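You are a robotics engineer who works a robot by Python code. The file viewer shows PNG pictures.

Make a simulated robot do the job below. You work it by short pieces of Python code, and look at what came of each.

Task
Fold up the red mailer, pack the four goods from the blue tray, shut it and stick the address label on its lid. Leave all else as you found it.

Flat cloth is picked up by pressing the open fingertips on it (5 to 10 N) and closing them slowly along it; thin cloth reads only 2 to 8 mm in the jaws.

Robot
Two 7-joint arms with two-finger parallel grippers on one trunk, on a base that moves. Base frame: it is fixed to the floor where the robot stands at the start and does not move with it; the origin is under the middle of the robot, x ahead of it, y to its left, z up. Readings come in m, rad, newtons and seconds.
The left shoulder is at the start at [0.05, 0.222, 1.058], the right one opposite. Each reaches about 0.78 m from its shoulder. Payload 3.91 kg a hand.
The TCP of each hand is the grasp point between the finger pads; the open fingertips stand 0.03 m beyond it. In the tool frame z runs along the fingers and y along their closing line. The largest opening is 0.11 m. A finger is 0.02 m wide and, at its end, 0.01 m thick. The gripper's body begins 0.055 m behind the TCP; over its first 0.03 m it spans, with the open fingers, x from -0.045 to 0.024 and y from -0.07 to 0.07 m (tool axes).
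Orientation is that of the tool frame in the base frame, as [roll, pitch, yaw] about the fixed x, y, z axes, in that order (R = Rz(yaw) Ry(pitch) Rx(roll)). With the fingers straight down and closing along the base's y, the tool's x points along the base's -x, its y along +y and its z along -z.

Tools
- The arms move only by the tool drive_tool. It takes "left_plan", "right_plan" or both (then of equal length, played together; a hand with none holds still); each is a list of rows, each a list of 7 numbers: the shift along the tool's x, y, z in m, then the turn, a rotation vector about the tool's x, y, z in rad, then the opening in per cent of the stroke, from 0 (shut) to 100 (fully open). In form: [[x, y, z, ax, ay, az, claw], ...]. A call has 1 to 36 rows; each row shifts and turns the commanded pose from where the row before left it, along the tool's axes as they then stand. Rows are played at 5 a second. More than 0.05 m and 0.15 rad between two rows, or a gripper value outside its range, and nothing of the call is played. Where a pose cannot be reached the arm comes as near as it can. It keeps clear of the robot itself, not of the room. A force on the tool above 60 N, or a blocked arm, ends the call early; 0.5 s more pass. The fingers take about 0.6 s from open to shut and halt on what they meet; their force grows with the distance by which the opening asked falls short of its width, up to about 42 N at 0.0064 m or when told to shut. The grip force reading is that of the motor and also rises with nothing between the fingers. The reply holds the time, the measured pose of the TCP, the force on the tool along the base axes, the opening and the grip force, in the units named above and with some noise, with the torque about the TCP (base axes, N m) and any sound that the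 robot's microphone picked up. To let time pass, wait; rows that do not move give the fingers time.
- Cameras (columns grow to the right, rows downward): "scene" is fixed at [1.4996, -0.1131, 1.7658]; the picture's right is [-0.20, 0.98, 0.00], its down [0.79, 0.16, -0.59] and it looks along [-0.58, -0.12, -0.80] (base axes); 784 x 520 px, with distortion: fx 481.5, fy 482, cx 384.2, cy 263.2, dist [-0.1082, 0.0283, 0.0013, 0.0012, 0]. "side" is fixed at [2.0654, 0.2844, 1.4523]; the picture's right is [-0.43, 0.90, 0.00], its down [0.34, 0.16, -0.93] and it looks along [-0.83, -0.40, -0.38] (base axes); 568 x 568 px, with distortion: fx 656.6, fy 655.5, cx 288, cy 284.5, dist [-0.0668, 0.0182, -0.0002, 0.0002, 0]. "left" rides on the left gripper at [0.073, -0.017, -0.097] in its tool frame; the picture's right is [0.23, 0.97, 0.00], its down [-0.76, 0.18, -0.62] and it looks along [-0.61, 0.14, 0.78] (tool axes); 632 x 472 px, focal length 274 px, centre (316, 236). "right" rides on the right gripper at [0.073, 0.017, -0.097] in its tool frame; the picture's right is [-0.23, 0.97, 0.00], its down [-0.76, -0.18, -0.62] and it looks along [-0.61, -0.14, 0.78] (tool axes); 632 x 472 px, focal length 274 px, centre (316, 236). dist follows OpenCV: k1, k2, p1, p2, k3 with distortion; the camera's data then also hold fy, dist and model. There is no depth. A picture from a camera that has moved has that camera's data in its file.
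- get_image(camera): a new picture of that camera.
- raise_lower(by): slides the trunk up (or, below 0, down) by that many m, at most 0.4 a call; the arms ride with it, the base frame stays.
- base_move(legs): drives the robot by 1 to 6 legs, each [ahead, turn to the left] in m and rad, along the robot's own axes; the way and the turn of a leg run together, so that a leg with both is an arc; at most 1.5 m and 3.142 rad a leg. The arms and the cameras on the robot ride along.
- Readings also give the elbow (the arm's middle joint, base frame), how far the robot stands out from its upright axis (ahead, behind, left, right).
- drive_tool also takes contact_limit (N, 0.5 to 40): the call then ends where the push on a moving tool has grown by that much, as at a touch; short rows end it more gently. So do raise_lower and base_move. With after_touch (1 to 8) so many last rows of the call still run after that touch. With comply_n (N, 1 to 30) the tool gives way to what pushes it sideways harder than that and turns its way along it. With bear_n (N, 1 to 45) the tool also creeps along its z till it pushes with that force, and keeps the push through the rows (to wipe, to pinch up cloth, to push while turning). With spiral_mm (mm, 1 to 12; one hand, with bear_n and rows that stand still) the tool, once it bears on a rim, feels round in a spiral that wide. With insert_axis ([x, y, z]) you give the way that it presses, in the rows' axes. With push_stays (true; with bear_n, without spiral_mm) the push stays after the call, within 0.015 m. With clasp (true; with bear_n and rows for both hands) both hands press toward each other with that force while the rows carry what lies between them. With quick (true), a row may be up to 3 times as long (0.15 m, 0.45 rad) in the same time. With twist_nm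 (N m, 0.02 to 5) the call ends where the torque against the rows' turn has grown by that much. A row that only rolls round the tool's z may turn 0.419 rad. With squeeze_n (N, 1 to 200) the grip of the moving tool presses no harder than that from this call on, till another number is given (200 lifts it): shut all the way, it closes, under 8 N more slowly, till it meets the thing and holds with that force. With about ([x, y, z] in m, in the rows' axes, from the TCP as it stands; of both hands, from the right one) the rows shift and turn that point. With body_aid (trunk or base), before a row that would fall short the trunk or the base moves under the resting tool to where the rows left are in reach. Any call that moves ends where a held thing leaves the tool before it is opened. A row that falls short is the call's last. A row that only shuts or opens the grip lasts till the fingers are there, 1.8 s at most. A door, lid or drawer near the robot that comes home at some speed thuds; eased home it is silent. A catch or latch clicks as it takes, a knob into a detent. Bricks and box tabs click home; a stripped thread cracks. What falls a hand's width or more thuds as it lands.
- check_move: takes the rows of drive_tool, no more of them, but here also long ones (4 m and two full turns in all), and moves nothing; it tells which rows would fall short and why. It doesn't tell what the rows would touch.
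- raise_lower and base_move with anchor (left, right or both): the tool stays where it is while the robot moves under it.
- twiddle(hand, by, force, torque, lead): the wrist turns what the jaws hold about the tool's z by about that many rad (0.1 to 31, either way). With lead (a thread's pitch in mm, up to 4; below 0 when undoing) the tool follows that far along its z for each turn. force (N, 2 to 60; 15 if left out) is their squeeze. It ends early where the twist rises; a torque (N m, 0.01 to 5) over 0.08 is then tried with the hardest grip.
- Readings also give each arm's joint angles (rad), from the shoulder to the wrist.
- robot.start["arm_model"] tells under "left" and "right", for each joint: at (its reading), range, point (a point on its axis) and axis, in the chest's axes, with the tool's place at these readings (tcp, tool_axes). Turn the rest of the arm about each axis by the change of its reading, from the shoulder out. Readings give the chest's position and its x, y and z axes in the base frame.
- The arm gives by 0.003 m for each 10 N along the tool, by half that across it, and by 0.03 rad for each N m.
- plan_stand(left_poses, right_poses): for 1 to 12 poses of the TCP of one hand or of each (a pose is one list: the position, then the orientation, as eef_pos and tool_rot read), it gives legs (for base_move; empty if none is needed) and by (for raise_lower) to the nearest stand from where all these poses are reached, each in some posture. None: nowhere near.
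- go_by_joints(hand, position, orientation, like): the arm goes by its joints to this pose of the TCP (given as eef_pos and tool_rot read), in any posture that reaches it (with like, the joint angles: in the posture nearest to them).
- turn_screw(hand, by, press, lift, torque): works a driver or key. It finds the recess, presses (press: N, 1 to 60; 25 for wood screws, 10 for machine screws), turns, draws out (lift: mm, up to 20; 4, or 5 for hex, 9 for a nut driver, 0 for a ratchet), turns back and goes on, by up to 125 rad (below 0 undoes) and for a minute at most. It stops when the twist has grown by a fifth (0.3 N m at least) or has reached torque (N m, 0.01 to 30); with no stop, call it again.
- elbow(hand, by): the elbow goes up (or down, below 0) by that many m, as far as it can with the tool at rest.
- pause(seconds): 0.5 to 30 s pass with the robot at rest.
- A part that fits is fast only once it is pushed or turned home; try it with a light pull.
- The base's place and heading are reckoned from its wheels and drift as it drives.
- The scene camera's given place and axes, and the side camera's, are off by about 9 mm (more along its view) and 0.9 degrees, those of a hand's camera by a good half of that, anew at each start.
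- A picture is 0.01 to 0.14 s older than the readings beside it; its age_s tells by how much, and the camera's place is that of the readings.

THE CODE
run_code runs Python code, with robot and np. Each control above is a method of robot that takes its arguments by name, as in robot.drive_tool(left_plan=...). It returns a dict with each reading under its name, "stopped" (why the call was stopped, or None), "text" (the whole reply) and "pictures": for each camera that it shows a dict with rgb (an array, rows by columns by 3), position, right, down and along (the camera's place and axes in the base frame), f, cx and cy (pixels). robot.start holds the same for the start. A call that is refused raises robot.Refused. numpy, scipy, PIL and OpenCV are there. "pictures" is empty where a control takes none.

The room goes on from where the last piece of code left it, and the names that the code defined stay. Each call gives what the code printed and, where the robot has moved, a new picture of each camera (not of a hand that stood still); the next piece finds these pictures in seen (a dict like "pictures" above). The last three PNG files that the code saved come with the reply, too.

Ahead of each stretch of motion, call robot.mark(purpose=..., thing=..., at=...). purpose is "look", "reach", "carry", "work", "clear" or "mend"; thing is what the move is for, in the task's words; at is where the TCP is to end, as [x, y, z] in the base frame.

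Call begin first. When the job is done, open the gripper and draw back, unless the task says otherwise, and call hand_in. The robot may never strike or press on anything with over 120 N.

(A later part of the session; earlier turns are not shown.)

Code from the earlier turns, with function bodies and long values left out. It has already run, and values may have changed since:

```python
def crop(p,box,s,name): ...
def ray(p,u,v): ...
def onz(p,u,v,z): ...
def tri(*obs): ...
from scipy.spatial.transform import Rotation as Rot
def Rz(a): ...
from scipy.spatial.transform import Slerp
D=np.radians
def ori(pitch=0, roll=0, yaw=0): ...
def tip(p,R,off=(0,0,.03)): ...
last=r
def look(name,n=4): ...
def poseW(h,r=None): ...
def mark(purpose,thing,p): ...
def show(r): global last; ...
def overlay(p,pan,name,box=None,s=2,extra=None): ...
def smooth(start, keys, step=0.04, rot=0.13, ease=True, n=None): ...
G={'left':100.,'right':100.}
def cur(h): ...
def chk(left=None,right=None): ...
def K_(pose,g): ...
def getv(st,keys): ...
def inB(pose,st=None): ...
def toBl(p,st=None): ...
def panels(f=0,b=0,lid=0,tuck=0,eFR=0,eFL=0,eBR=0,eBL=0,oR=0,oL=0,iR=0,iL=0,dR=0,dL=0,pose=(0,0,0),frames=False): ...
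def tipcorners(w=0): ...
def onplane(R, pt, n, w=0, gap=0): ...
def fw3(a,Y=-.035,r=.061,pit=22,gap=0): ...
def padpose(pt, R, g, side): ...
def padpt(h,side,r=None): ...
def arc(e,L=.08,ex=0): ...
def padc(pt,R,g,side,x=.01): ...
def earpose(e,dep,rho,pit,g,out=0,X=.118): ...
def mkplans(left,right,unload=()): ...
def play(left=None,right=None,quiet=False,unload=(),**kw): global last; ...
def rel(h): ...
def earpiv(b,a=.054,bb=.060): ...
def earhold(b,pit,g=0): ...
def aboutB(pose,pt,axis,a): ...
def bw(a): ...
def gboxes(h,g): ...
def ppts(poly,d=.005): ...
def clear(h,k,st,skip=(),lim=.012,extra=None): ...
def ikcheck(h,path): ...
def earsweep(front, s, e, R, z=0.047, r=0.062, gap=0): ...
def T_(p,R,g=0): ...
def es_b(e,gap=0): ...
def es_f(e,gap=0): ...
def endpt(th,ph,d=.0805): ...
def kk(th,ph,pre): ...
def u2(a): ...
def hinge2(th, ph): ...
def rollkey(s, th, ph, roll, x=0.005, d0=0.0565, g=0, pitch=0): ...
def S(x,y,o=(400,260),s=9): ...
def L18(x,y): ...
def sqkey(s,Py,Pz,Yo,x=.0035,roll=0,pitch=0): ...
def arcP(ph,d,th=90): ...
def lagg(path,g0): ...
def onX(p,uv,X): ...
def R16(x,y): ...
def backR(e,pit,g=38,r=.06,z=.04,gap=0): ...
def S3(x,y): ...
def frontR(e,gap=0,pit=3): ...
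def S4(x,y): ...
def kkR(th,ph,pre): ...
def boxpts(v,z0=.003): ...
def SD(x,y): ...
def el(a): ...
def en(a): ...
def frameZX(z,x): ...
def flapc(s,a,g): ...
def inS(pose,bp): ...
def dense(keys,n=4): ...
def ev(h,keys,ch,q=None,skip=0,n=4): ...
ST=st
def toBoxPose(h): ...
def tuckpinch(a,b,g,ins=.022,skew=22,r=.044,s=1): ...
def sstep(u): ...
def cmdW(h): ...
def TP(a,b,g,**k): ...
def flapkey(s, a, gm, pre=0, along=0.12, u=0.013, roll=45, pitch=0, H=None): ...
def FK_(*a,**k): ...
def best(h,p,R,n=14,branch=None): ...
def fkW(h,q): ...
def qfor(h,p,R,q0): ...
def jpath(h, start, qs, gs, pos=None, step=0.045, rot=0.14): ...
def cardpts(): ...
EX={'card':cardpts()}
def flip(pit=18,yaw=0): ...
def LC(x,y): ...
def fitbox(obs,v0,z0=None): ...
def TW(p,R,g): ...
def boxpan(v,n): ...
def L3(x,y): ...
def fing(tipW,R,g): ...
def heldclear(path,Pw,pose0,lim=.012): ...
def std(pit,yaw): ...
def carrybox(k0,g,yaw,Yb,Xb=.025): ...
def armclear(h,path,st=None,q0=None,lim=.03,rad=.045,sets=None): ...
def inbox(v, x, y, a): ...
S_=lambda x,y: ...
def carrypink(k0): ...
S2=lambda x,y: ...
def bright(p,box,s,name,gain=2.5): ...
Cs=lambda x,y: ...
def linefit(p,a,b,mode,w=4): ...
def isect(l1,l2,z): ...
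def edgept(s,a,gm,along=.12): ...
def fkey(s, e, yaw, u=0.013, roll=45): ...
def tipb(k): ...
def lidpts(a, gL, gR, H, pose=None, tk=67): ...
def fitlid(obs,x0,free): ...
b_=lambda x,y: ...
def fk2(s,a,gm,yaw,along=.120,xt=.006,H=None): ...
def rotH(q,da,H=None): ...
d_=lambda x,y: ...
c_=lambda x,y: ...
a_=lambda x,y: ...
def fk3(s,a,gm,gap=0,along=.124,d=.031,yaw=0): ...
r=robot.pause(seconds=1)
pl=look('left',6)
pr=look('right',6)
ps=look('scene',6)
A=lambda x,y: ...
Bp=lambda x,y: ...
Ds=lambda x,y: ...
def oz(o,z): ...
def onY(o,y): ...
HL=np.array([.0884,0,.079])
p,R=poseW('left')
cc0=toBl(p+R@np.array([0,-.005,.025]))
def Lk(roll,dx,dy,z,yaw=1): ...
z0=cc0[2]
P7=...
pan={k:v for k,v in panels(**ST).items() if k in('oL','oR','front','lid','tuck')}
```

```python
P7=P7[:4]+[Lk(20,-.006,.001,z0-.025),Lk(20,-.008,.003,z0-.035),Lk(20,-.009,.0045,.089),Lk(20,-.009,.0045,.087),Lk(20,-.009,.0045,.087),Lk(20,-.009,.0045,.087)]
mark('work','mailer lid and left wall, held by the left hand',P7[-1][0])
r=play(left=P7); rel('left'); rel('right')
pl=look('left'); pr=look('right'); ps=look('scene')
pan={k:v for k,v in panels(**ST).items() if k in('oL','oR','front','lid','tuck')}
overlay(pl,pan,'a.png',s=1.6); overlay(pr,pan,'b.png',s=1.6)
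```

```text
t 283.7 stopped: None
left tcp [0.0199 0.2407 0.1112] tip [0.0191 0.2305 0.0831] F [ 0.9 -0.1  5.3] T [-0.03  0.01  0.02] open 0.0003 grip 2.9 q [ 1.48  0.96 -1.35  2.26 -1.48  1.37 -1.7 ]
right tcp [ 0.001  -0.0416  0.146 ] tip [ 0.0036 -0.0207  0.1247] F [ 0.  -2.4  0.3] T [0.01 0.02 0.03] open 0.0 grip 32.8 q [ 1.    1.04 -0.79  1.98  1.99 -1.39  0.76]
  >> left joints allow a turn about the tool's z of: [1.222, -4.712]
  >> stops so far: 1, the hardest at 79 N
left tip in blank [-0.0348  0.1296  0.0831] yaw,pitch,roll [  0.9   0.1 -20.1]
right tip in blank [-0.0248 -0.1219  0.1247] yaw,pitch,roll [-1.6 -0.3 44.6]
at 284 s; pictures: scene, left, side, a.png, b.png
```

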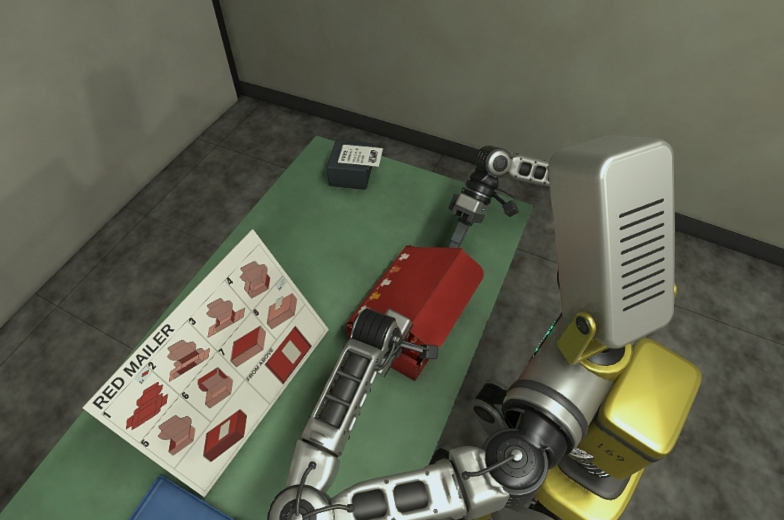

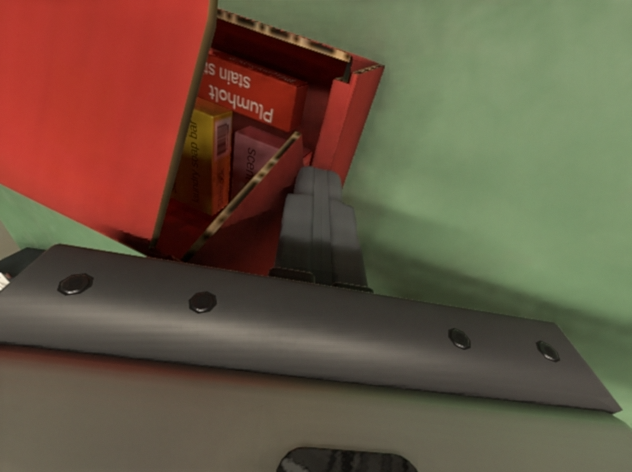

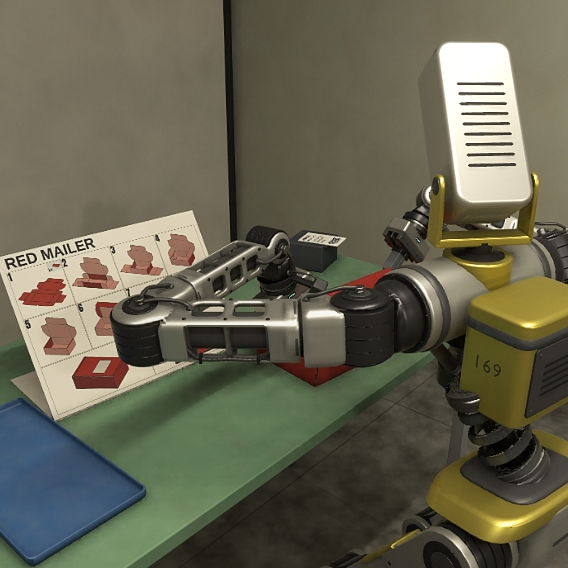

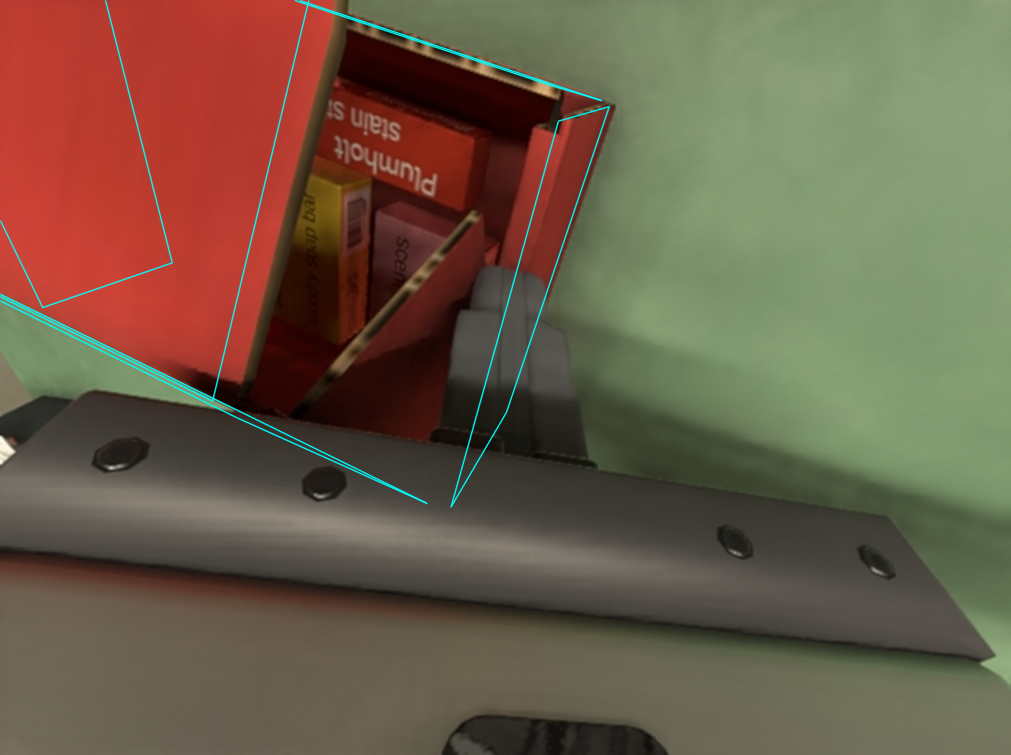

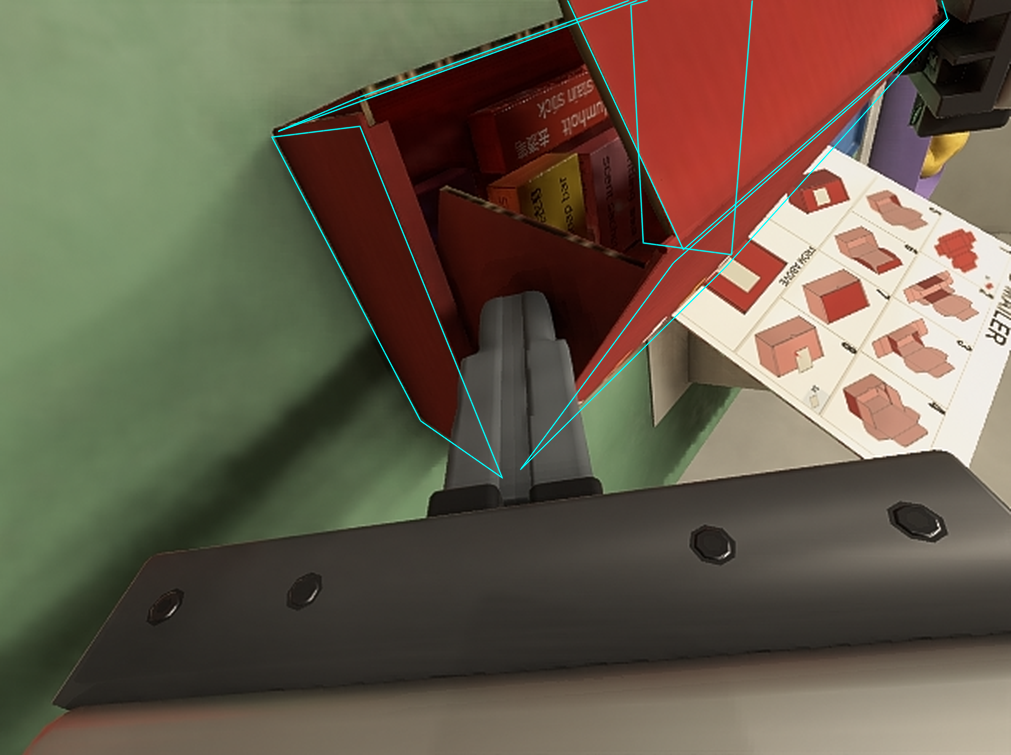

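```python
ST['pose']=(.0409,.1002,-5.8)
Lh=.166
def Vk(a,ph,u=.055,v=.042,y=-.025,lift=0,extra=0,cam=-1,info=False):
    Pr=HL+(Lh-u)*el(a)-.0012*en(a); Pf=HL+Lh*el(a)+v*el(a-ph)-.0012*en(a-ph)
    d=Pr-Pf; w=np.linalg.norm(d); d/=w; z=np.array([d[2],0,-d[0]]); x=np.array([0,cam,0.]); R=np.c_[x,np.cross(z,x),z]
    c=(Pr+Pf)/2+[0,y,0]-lift*z
    if info: print(a,ph,'Pr',np.round(Pr,4),'Pf',np.round(Pf,4),'w',round(w,4),'tilt',round(np.degrees(np.arctan2(z[0],-z[2])),1),'tuck tip',np.round(HL+Lh*el(a)+.071*el(a-ph),4))
    return K_(inB(tip(c,R)),(w+extra)/.0011)
Vseq=[(33.5,61),(32.5,69),(31.5,77),(30.3,85),(29,92),(27.8,98),(26.5,104),(24,104),(21,103),(18,101)]
for x in Vseq: Vk(*x,info=True)
for cam in(-1,1):
    k1=Vk(33.5,61,lift=.004,cam=cam); Rr0=toBoxPose('right')[1]; Rr1=Rz(-D(ST['pose'][2]))@k1[1]; sl=Slerp([0,1],Rot.from_matrix([Rr0,Rr1]))
    tr=smooth(cur('right'),[T_([-.025,-.14,.137],sl(.05).as_matrix(),0),T_([-.03,-.145,.178],sl(.28).as_matrix(),15),T_([-.038,-.10,.20],sl(.6).as_matrix(),55),T_([-.043,-.04,.192],sl(.92).as_matrix(),k1[2]),Vk(33.5,61,lift=.02,cam=cam),k1],step=.04,rot=.14)
    t=ikcheck('right',tr+[Vk(*x,cam=cam) for x in Vseq]); print(len(tr)); print(np.round([x[0] for x in t][::4],2))
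    if cam==-1: TR=tr
for i,k in enumerate(TR):
    c=clear('right',k,ST,lim=.012)
    if c: print(i,c)
chk(right=TR+[Vk(*x) for x in Vseq])
```

```text
33.5 61 Pr [-0.0035  0.      0.1413] Pf [-0.0878  0.      0.1523] w 0.0851 tilt -7.4 tuck tip [-0.113   0.      0.1378]
32.5 69 Pr [-0.0046  0.      0.1397] Pf [-0.0861  0.      0.1442] w 0.0816 tilt -3.2 tuck tip [-0.1087  0.      0.126 ]
31.5 77 Pr [-0.0056  0.      0.138 ] Pf [-0.0834  0.      0.1366] w 0.0778 tilt 1.0 tuck tip [-0.1029  0.      0.1151]
30.3 85 Pr [-0.0068  0.      0.136 ] Pf [-0.0802  0.      0.1292] w 0.0737 tilt 5.4 tuck tip [-0.096   0.      0.1048]
29 92 Pr [-0.0081  0.      0.1339] Pf [-0.0769  0.      0.1226] w 0.0697 tilt 9.3 tuck tip [-0.089   0.      0.0962]
27.8 98 Pr [-0.0092  0.      0.1318] Pf [-0.0738  0.      0.1173] w 0.0662 tilt 12.7 tuck tip [-0.0825  0.      0.0896]
26.5 104 Pr [-0.0104  0.      0.1296] Pf [-0.0704  0.      0.1123] w 0.0625 tilt 16.1 tuck tip [-0.0755  0.      0.0838]
24 104 Pr [-0.0125  0.      0.1252] Pf [-0.0717  0.      0.1054] w 0.0625 tilt 18.6 tuck tip [-0.0756  0.      0.0766]
21 103 Pr [-0.0148  0.      0.1199] Pf [-0.0736  0.      0.0971] w 0.0631 tilt 21.2 tuck tip [-0.0765  0.      0.0682]
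18 101 Pr [-0.0168  0.      0.1144] Pf [-0.0758  0.      0.0888] w 0.0643 tilt 23.5 tuck tip [-0.0781  0.      0.0598]
right ik err 0.0002 min margins [0.96 0.79 0.82 0.21 0.66 0.29 2.32] at [11 12 23 23  8  5  0]
14
[[ 1.05  1.05 -0.8   1.93  2.03 -1.46  0.68]
 [ 1.51  0.92 -1.12  1.78  2.15 -1.71  0.31]
 [ 1.87  0.68 -1.48  1.76  2.2  -1.7  -0.02]
 [ 2.    0.39 -1.65  1.78  2.11 -1.62 -0.31]
 [ 1.99  0.43 -1.68  1.95  1.93 -1.49 -0.2 ]
 [ 2.    0.45 -1.7   2.17  1.64 -1.41  0.02]]
right ik err 0.0002 min margins [0.06 0.22 0.08 0.21 0.56 0.4  0.1 ] at [23 23 23 23 23  7 23]
14
[[ 1.05  1.08 -0.8   1.97  2.01 -1.42  0.82]
 [ 1.45  1.04 -0.99  2.04  1.94 -1.56  1.56]
 [ 1.89  0.76 -1.39  2.    1.98 -1.61  2.28]
 [ 2.16  0.37 -1.83  1.79  2.22 -1.49  2.73]
 [ 2.32  0.34 -2.03  1.95  2.18 -1.2   2.78]
 [ 2.7   0.1  -2.36  2.17  2.21 -0.67  2.85]]
13 [('lid', 'tip-', 4), ('tuck', 'tip+', 3)]
check: every row is in reach
at 284 s; pictures: scene, side
```

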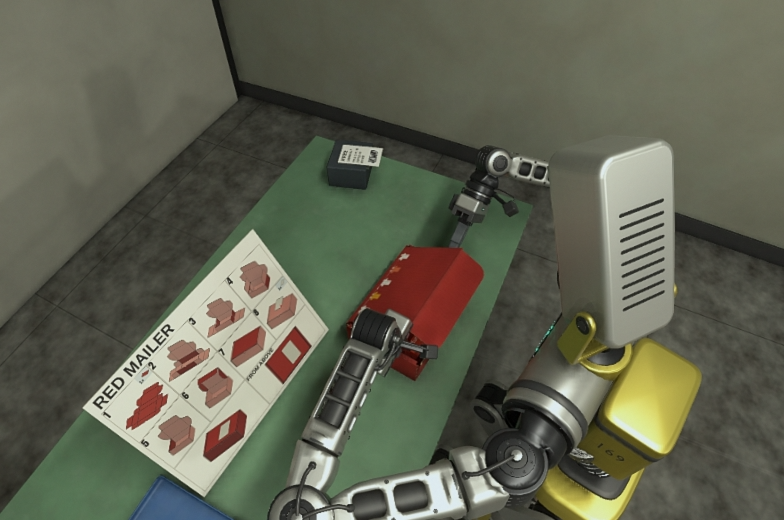

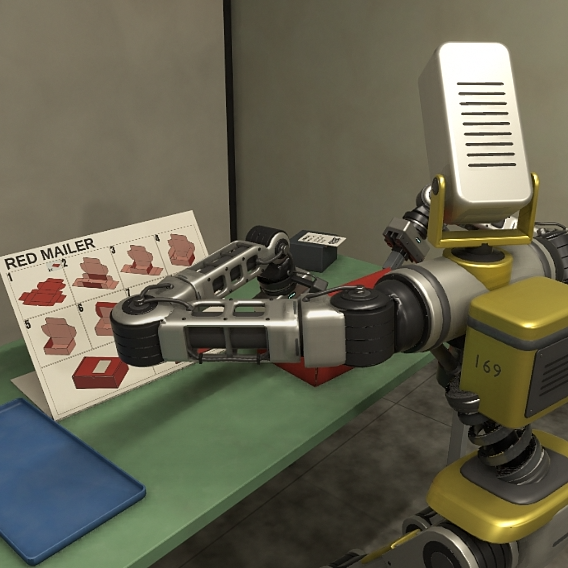

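```python
p,R=poseW('left')
mark('reach','tuck flap and lid of the mailer',TR[-1][0])
r=play(left=[(p+[0,0,-.0015],R,0),(p+[0,0,-.003],R,0)],right=TR); rel('left'); rel('right'); print('want',tipb(TR[-1]))
pl=look('left'); pr=look('right'); ps=look('scene')
pan={k:v for k,v in panels(**ST).items() if k in('oL','oR','front','lid','tuck')}
overlay(pl,pan,'a.png',s=1.6); overlay(pr,pan,'b.png',s=1.6)
```

```text
t 287.1 stopped: None
left tcp [0.0198 0.2408 0.111 ] tip [0.019  0.2304 0.0829] F [ 1.7  0.9 10.3] T [-0.1   0.06  0.01] open 0.0003 grip 3.6 q [ 1.48  0.96 -1.36  2.27 -1.48  1.36 -1.7 ]
right tcp [-0.0031  0.0793  0.1792] tip [-0.0068  0.0798  0.1495] F [-0.1  0.2  0. ] T [ 0.02 -0.01 -0.02] open 0.0844 grip 0.0 q [ 1.78  0.4  -1.44  1.82  1.94 -1.74 -0.22]
  >> left joints allow a turn about the tool's z of: [1.222, -4.712]
  >> right joints allow a turn about the tool's z of: [3.84, -2.793]
  >> stops so far: 1, the hardest at 79 N
left tip in blank [-0.0349  0.1273  0.0829] yaw,pitch,roll [  1.    0.2 -20.4]
right tip in blank [-0.0454 -0.0251  0.1495] yaw,pitch,roll [90.1  0.3  7.2]
want [-0.0451 -0.025   0.1507]
at 287 s; pictures: scene, right, side, a.png, b.png
```

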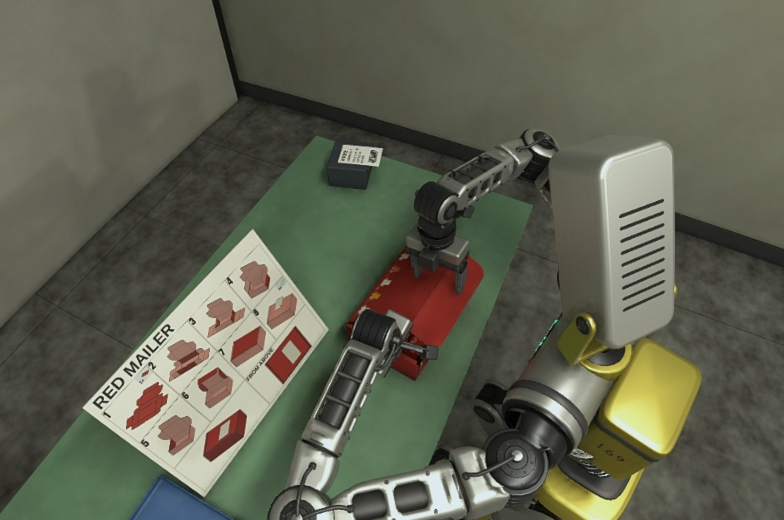

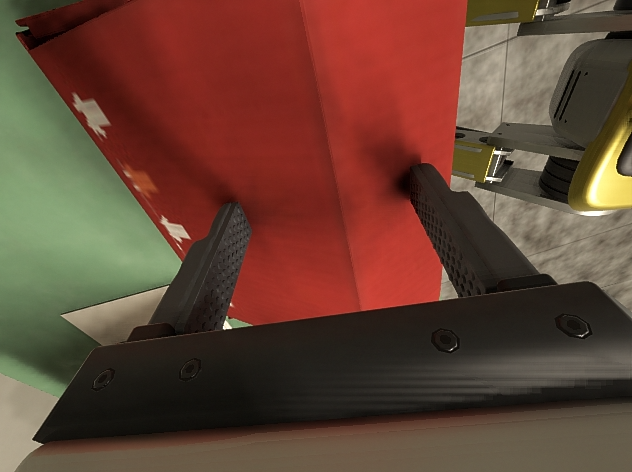

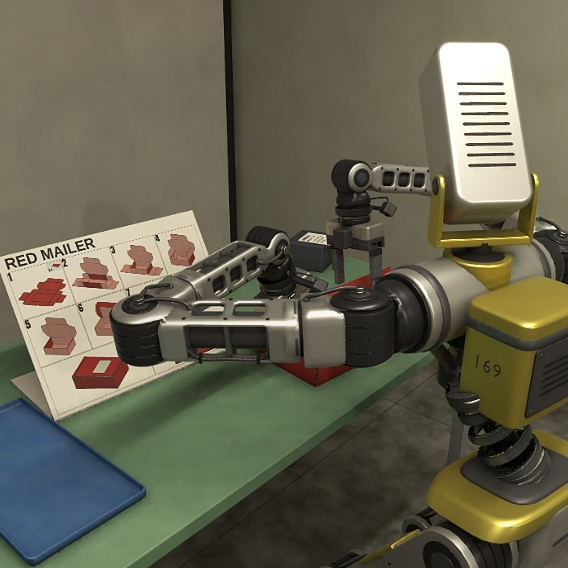

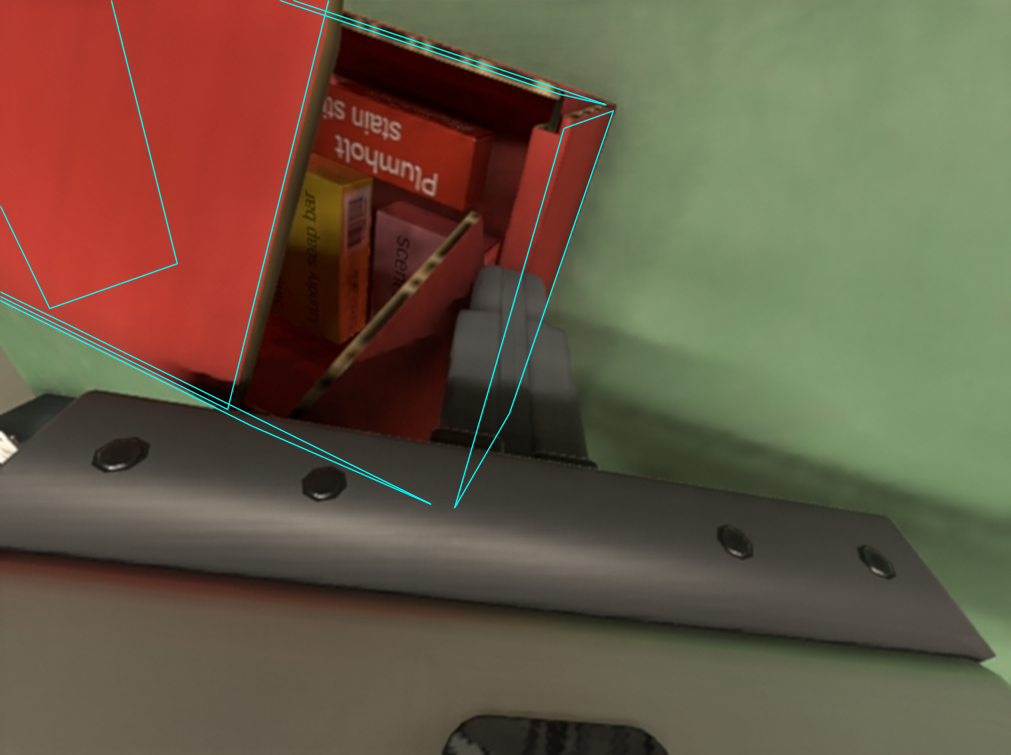

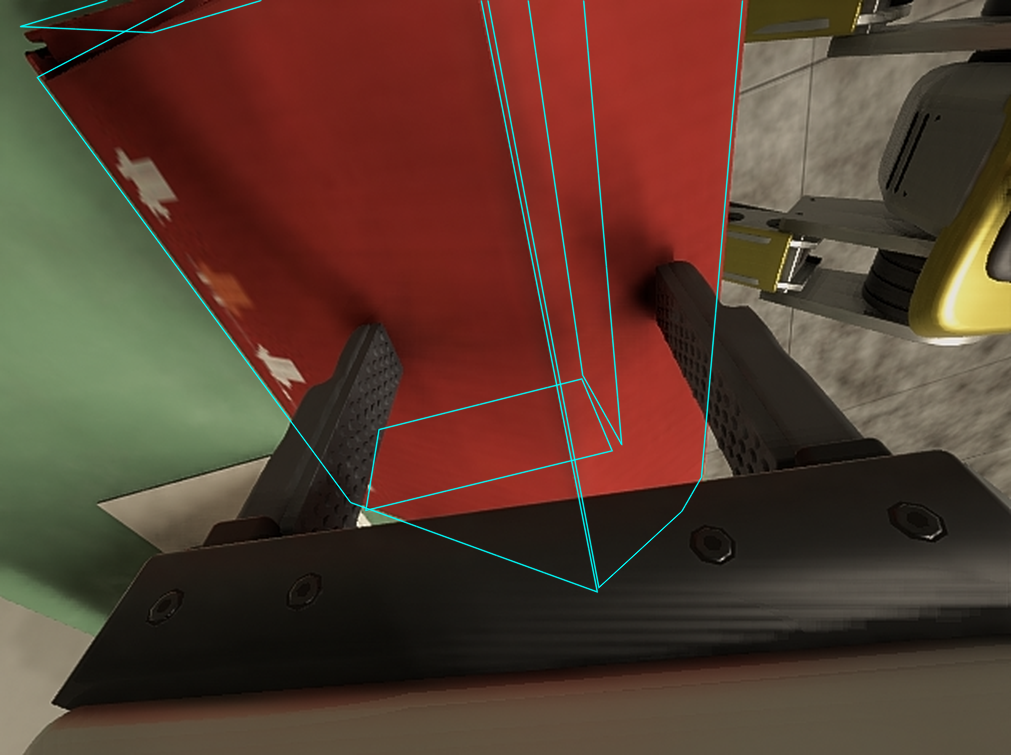

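```python
P8=[Vk(33.5,61)]+[Vk(*x,extra=-.001) for x in Vseq[1:7]]; P8.append(P8[-1])
mark('work','tuck flap of the mailer',P8[-1][0])
r=play(right=P8); rel('left'); rel('right'); print('want',tipb(P8[-1]),P8[-1][2]*.0011)
pl=look('left'); pr=look('right'); ps=look('scene')
st={**ST,'lid':180-26.5-ST['b'],'tuck':104}
pan={k:v for k,v in panels(**st).items() if k in('oL','oR','front','lid','tuck')}
overlay(pl,pan,'a.png',s=1.6); overlay(pr,pan,'b.png',s=1.6)
```

```text
t 289.0 stopped: None
left tcp [0.0197 0.2408 0.111 ] tip [0.0189 0.2304 0.0829] F [ 2.2 -0.1 11.1] T [-0.09  0.   -0.01] open 0.0003 grip 2.6 q [ 1.48  0.96 -1.37  2.27 -1.49  1.35 -1.7 ]
right tcp [-0.0112  0.0808  0.1519] tip [-0.0031  0.0799  0.1231] F [-2.4  0.1  3.2] T [ 0.01  0.16 -0.01] open 0.0614 grip 1.1 q [ 1.8   0.46 -1.52  2.17  1.55 -1.58  0.02]
  >> right joints allow a turn about the tool's z of: [2.967, -2.967]
  >> stops so far: 1, the hardest at 79 N
left tip in blank [-0.035   0.1273  0.0829] yaw,pitch,roll [  1.1   0.2 -20.4]
right tip in blank [-0.0417 -0.0247  0.1231] yaw,pitch,roll [ 90.1  -0.2 -15.7]
want [-0.0404 -0.025   0.121 ] 0.06145624406307119
at 289 s; pictures: scene, right, side, a.png, b.png
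```

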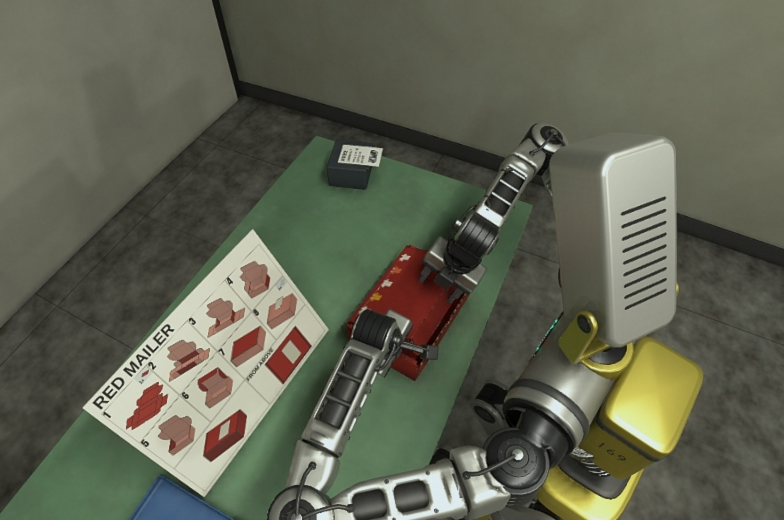

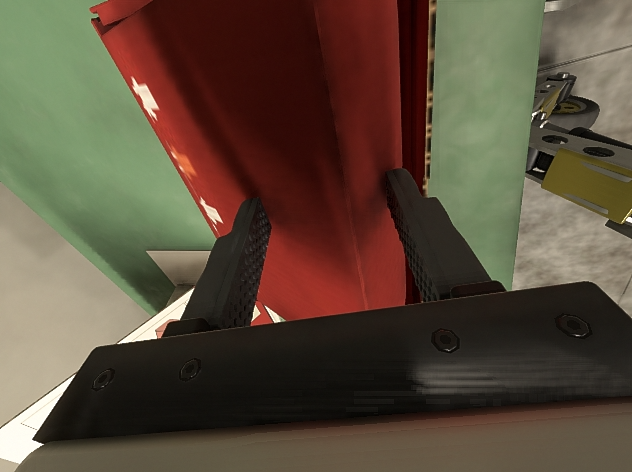

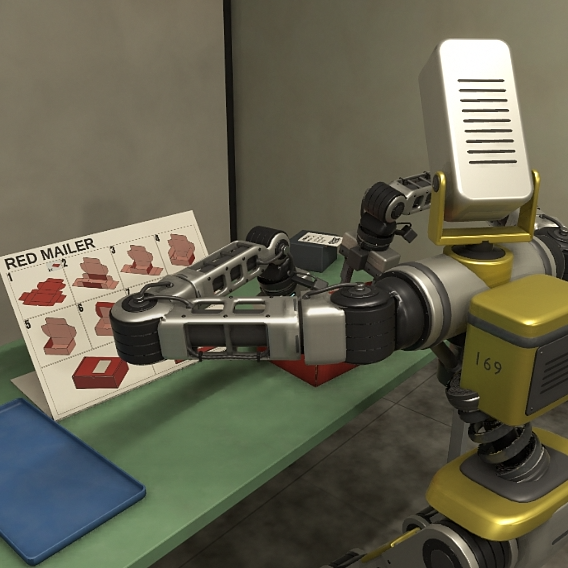

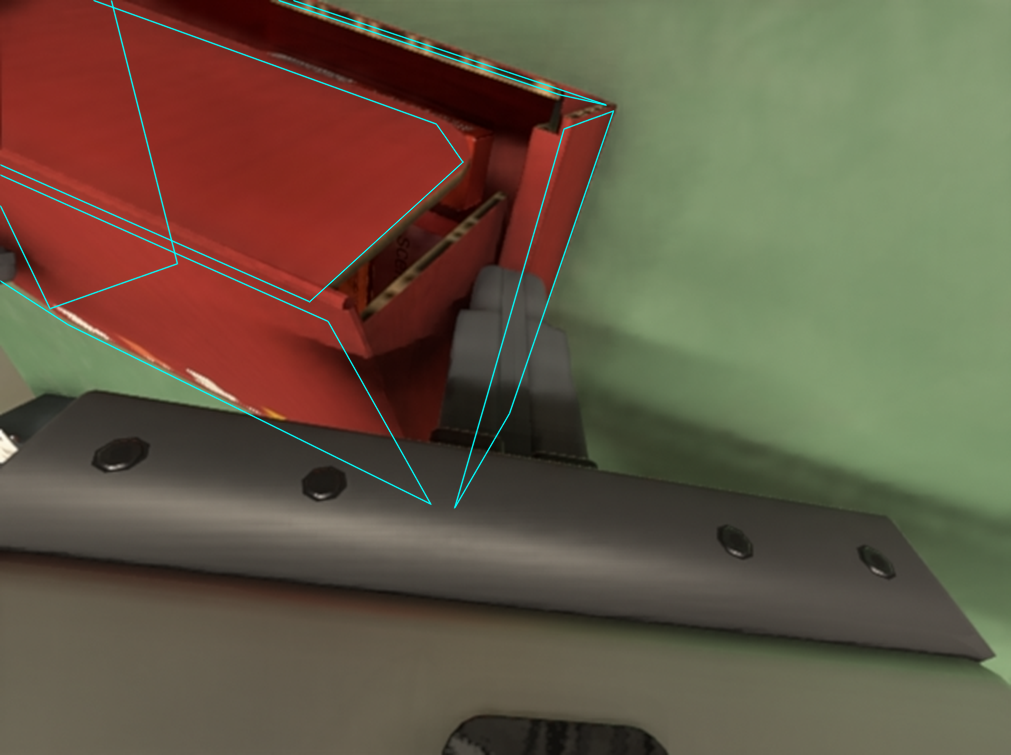

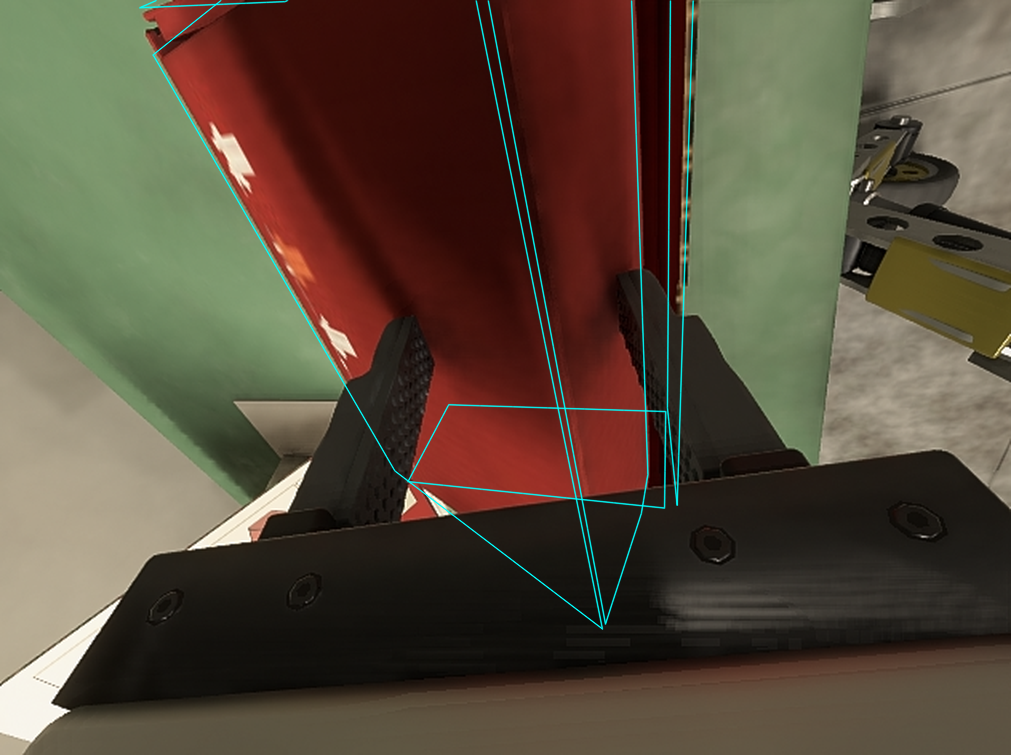

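```python
g=G['right']
P9=[(*Vk(a,104)[:2],g) for a in(25,22.5,20,18)]
def Rk(a,tilt,w,u=.055,y=-.025,dz=0):
    Pr=HL+(Lh-u)*el(a)-.0012*en(a)+[0,y,dz]; d=np.array([np.cos(D(tilt)),0,np.sin(D(tilt))]); z=np.array([d[2],0,-d[0]]); x=np.array([0,-1.,0])
    return K_(inB(tip(Pr-d*w/2,np.c_[x,np.cross(z,x),z])),w/.0011)
P9+=[Rk(17.5,19,.069),Rk(16.5,13,.078),Rk(15.5,7,.087),Rk(15,4,.092),Rk(15,4,.092)]
for k,a in zip(P9,(25,22.5,20,18,17.5,16.5,15.5,15,15)): print(tipb(k),clear('right',k,ST,skip=('lid','tuck','dL','dR'),lim=.012))
if chk(right=P9):
    mark('work','tuck flap of the mailer into the box',P9[-1][0])
    r=play(right=P9); rel('left'); rel('right')
    pl=look('left'); crop(pl,(0,0,440,300),2.3,'a.png')
```

```text
[-0.0415 -0.025   0.1176] []
[-0.043  -0.025   0.1119] []
[-0.0443 -0.025   0.1061] []
[-0.0452 -0.025   0.1015] [('front', 'tip+', 8)]
[-0.0497 -0.025   0.1023] [('front', 'tip+', 7)]
[-0.0557 -0.025   0.1029] []
[-0.0614 -0.025   0.1045] []
[-0.0644 -0.025   0.1057] []
[-0.0644 -0.025   0.1057] []
check: every row is in reach
t 290.9 stopped: None
left tcp [0.0189 0.2397 0.11  ] tip [0.0181 0.2293 0.0819] F [-0.1  0.8 11.3] T [-0.03  0.11 -0.04] open 0.0003 grip 3.3 q [ 1.48  0.96 -1.36  2.27 -1.48  1.36 -1.7 ]
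right tcp [-0.0234  0.0808  0.1355] tip [-0.0208  0.0806  0.1057] F [ 5.9 -2.4  4.6] T [-0.11 -0.39 -0.1 ] open 0.0926 grip 2.2 q [ 1.77  0.45 -1.53  2.1   1.7  -1.59 -0.03]
  >> right joints allow a turn about the tool's z of: [3.84, -2.967]
  >> stops so far: 1, the hardest at 79 N
left tip in blank [-0.0357  0.1262  0.0819] yaw,pitch,roll [  0.9   0.2 -20.4]
right tip in blank [-0.0594 -0.0257  0.1057] yaw,pitch,roll [89.6  0.1 -5.1]
at 291 s; pictures: scene, right, side, a.png
```

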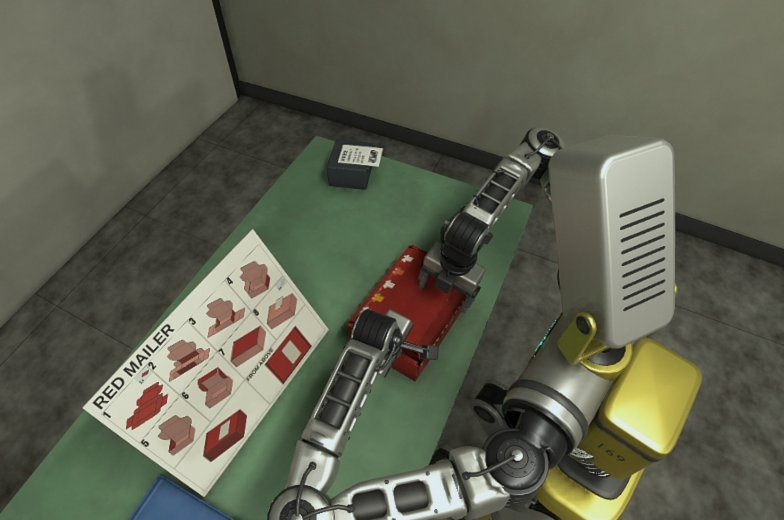

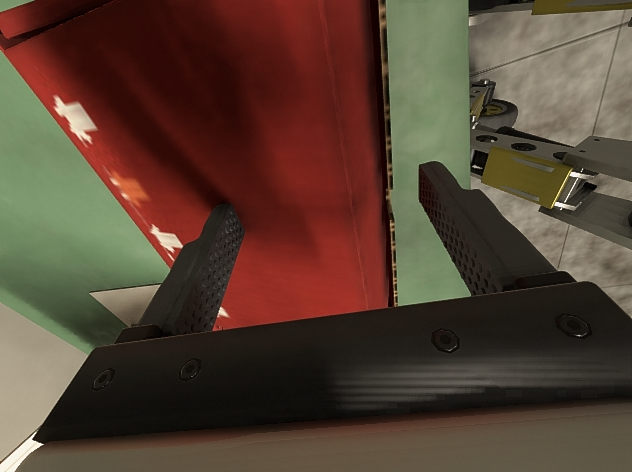

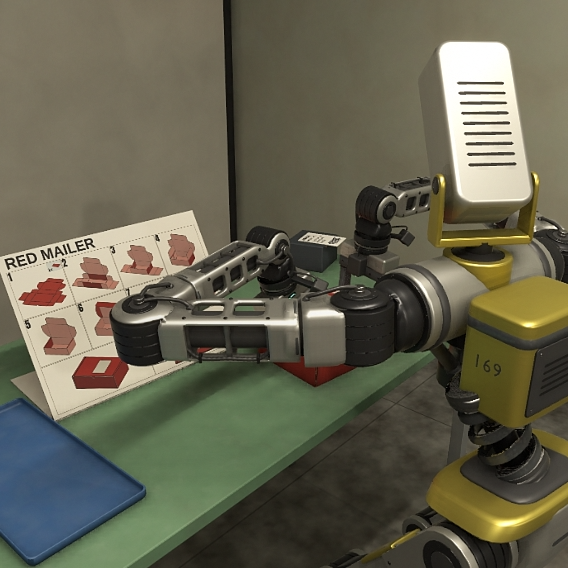

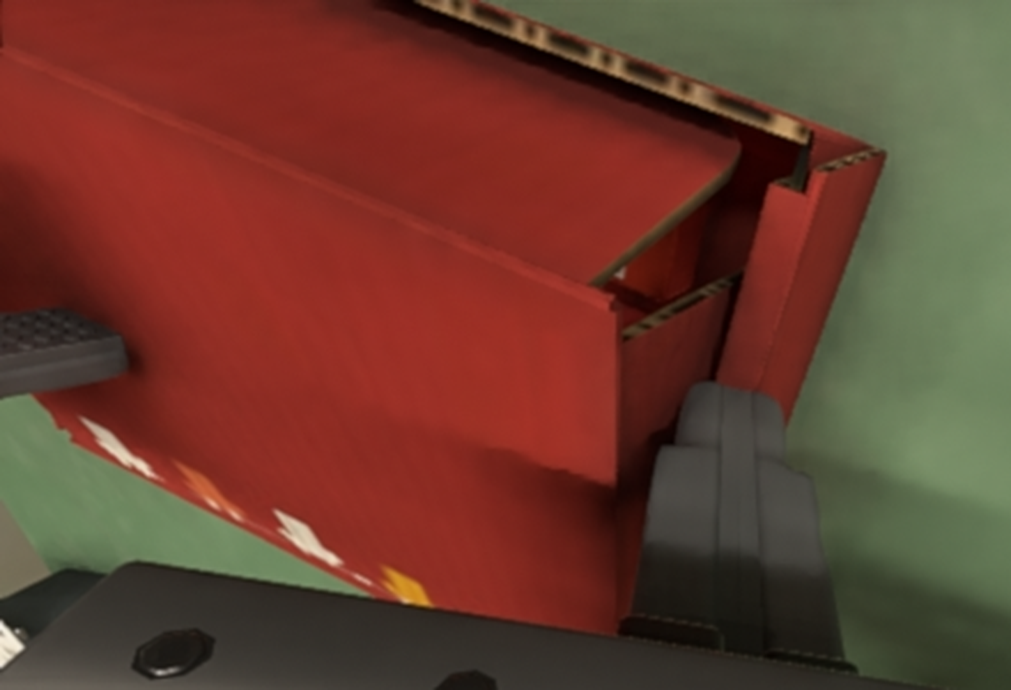

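```python
p,R=poseW('right'); w=last['right_opening']; sg=1 if R[0,1]>0 else -1
offR=np.array([0,sg*w/2,.03]); c0=toBl(p+R@offR); a0=np.degrees(np.arctan2(c0[2]-.0012-HL[2],HL[0]-c0[0])); print(c0,a0)
Rr=Rk(10,3,w)[1]
def Rq_(a,dz=0): return (inB((rotH(c0,a0-a)+[0,0,dz-.001],np.eye(3)))[0]-Rr@offR,Rr,G['right'])
pl_,Rl=poseW('left'); t0=toBl(pl_+Rl[:,2]*.03)
PL=smooth(cur('left'),[T_(t0+[0,.004,.008],ori(0,-20),0),T_([-.025,.17,.125],ori(3,-22),0),T_([-.005,.20,.15],ori(8,-24),0)],step=.03,n=6)
PR=[Rq_(a) for a in(a0,a0-1,a0-3.5,a0-6,a0-8,a0-9)]
if chk(left=PL,right=PR):
    mark('work','mailer lid',Rq_(0)[0])
    r=play(left=PL,right=PR,unload=('left','right')); rel('left'); rel('right')
```

```text
[-0.0133 -0.026   0.1098] 16.208408889634907
check: every row is in reach
t 293.0 stopped: None
left tcp [0.053  0.3127 0.1775] tip [0.0559 0.3004 0.1503] F [-0.7 -0.5  0.5] T [0.01 0.   0.01] open 0.0003 grip 3.2 q [ 1.55  1.24 -1.2   2.24 -1.31  1.42 -1.96]
right tcp [-0.0283  0.081   0.1224] tip [-0.0266  0.0808  0.0925] F [1.2 1.3 3.1] T [ 0.01 -0.18  0.04] open 0.092 grip 0.7 q [ 1.74  0.45 -1.55  2.1   1.69 -1.57 -0.05]
  >> left joints allow a turn about the tool's z of: [1.047, -4.887]
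  >> right joints allow a turn about the tool's z of: [3.84, -2.967]
  >> stops so far: 1, the hardest at 79 N
left tip in blank [-0.0053  0.2007  0.1503] yaw,pitch,roll [  3.1   7.2 -23.9]
right tip in blank [-0.0652 -0.0261  0.0925] yaw,pitch,roll [90.2 -0.1 -3.2]
at 293 s; pictures: scene, right, left, side
```

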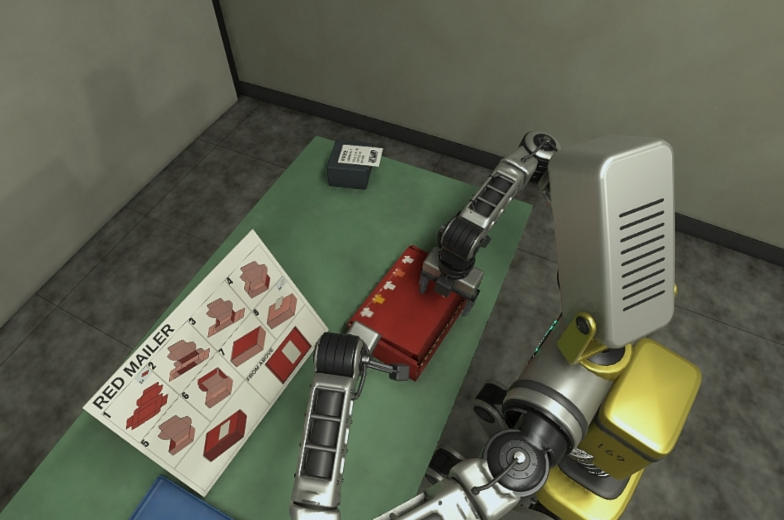

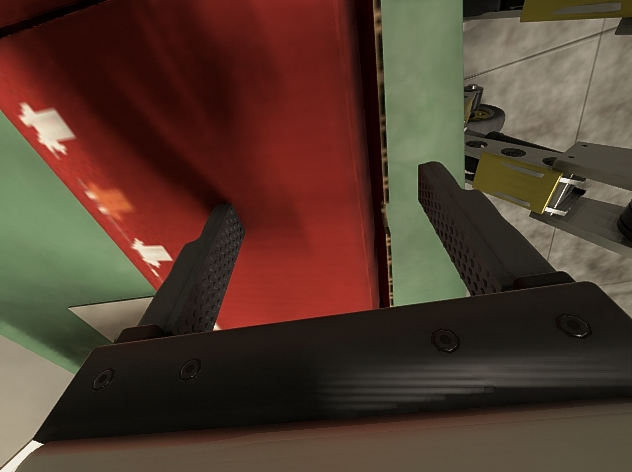

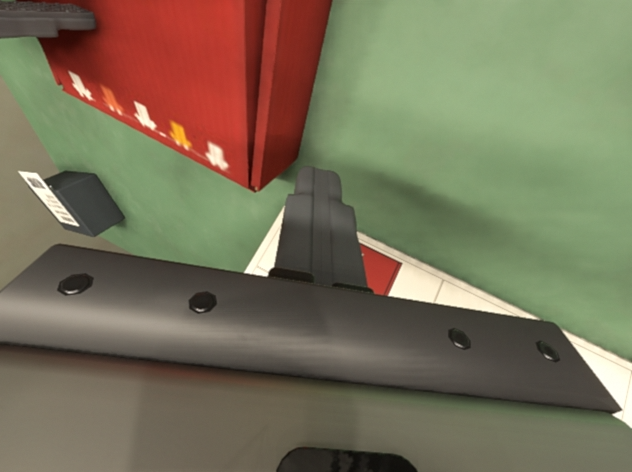

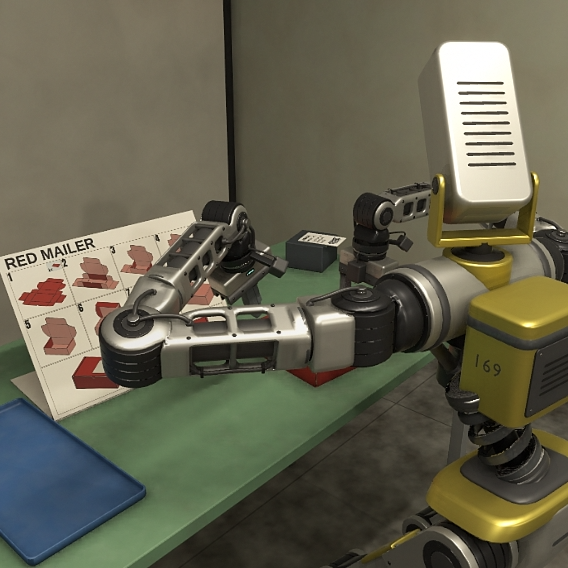

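```python
PR=[Rq_(a) for a in(5.5,3,1,-.7,-2.2,-3.6)]
r=play(right=PR,contact_limit=9); rel('right')
p,R=poseW('right'); print('contact',toBl(p+R@offR)); print([l for l in r['text'].split('\n') if 'sound' in l or 'click' in l])
pl=look('left'); crop(pl,(0,0,380,220),2.7,'a.png')
```

```text
t 294.9 stopped: stopped in row 6 (right hand): the force on the tool changed by as much as was asked; the commanded pose now lies on the row's line, as far along as the tool got
left tcp [0.0531 0.3127 0.1774] tip [0.056  0.3004 0.1502] F [0.7 0.1 0.4] T [-0.01 -0.01  0.02] open 0.0003 grip 2.7 q [ 1.55  1.24 -1.2   2.24 -1.31  1.42 -1.96]
right tcp [-0.0258  0.0812  0.1057] tip [-0.0243  0.0812  0.0758] F [0.  0.2 1. ] T [-0.01 -0.04  0.  ] open 0.092 grip 0.1 q [ 1.7   0.46 -1.57  2.1   1.65 -1.55 -0.04]
  >> right joints allow a turn about the tool's z of: [3.84, -2.967]
  >> stops so far: 1, the hardest at 79 N
  >> stopped in row 6 (right hand): the force on the tool changed by as much as was asked; the commanded pose now lies on the row's line, as far along as the tool got
right tip in blank [-0.0629 -0.0255  0.0758] yaw,pitch,roll [90.   0.3 -3. ]
contact [-0.0167 -0.0255  0.0782]
[]
at 295 s; pictures: scene, right, side, a.png
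```

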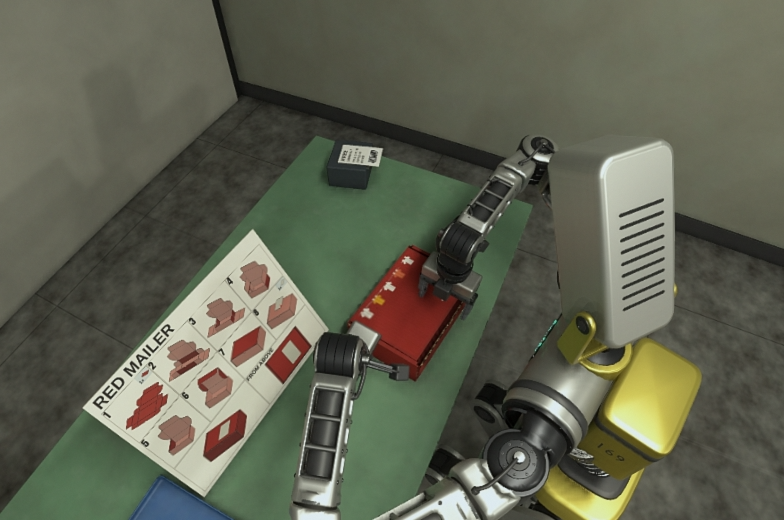

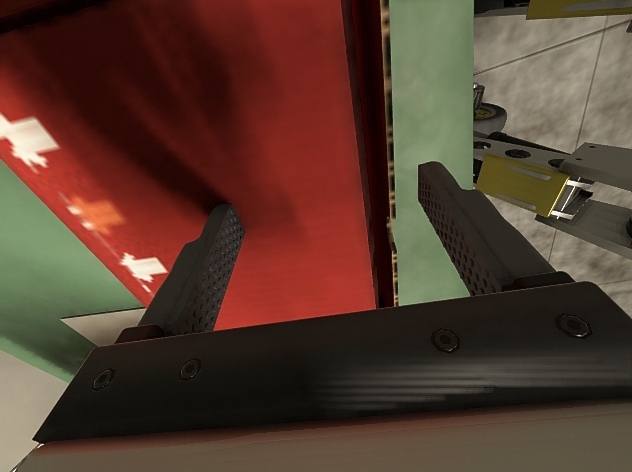

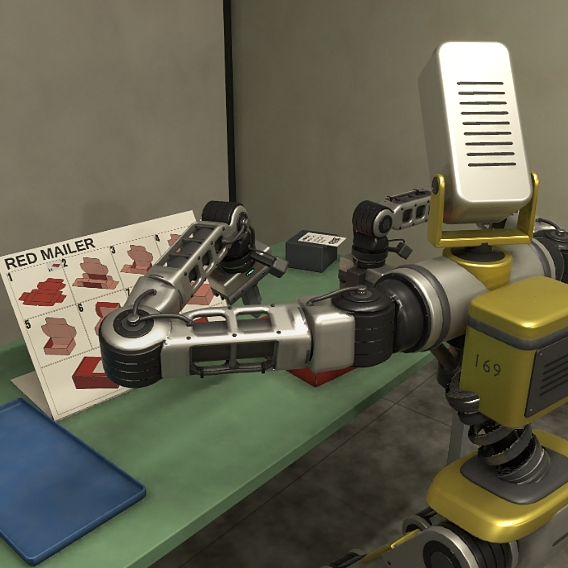

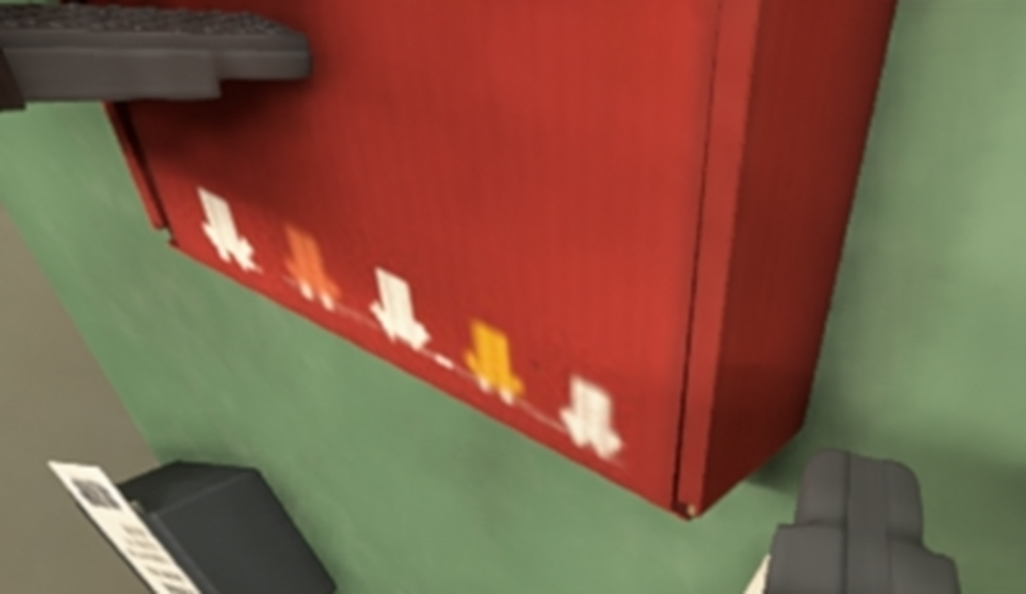

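```python
pl=look('left',8); ps=look('scene',8); sd=look('side',8)
crop(ps,(318,130,398,200),12,'a.png'); crop(sd,(276,222,356,282),12,'b.png'); crop(pl,(5,155,135,245),7.5,'c.png')
```

```text
at 295 s; pictures: a.png, b.png, c.png
```

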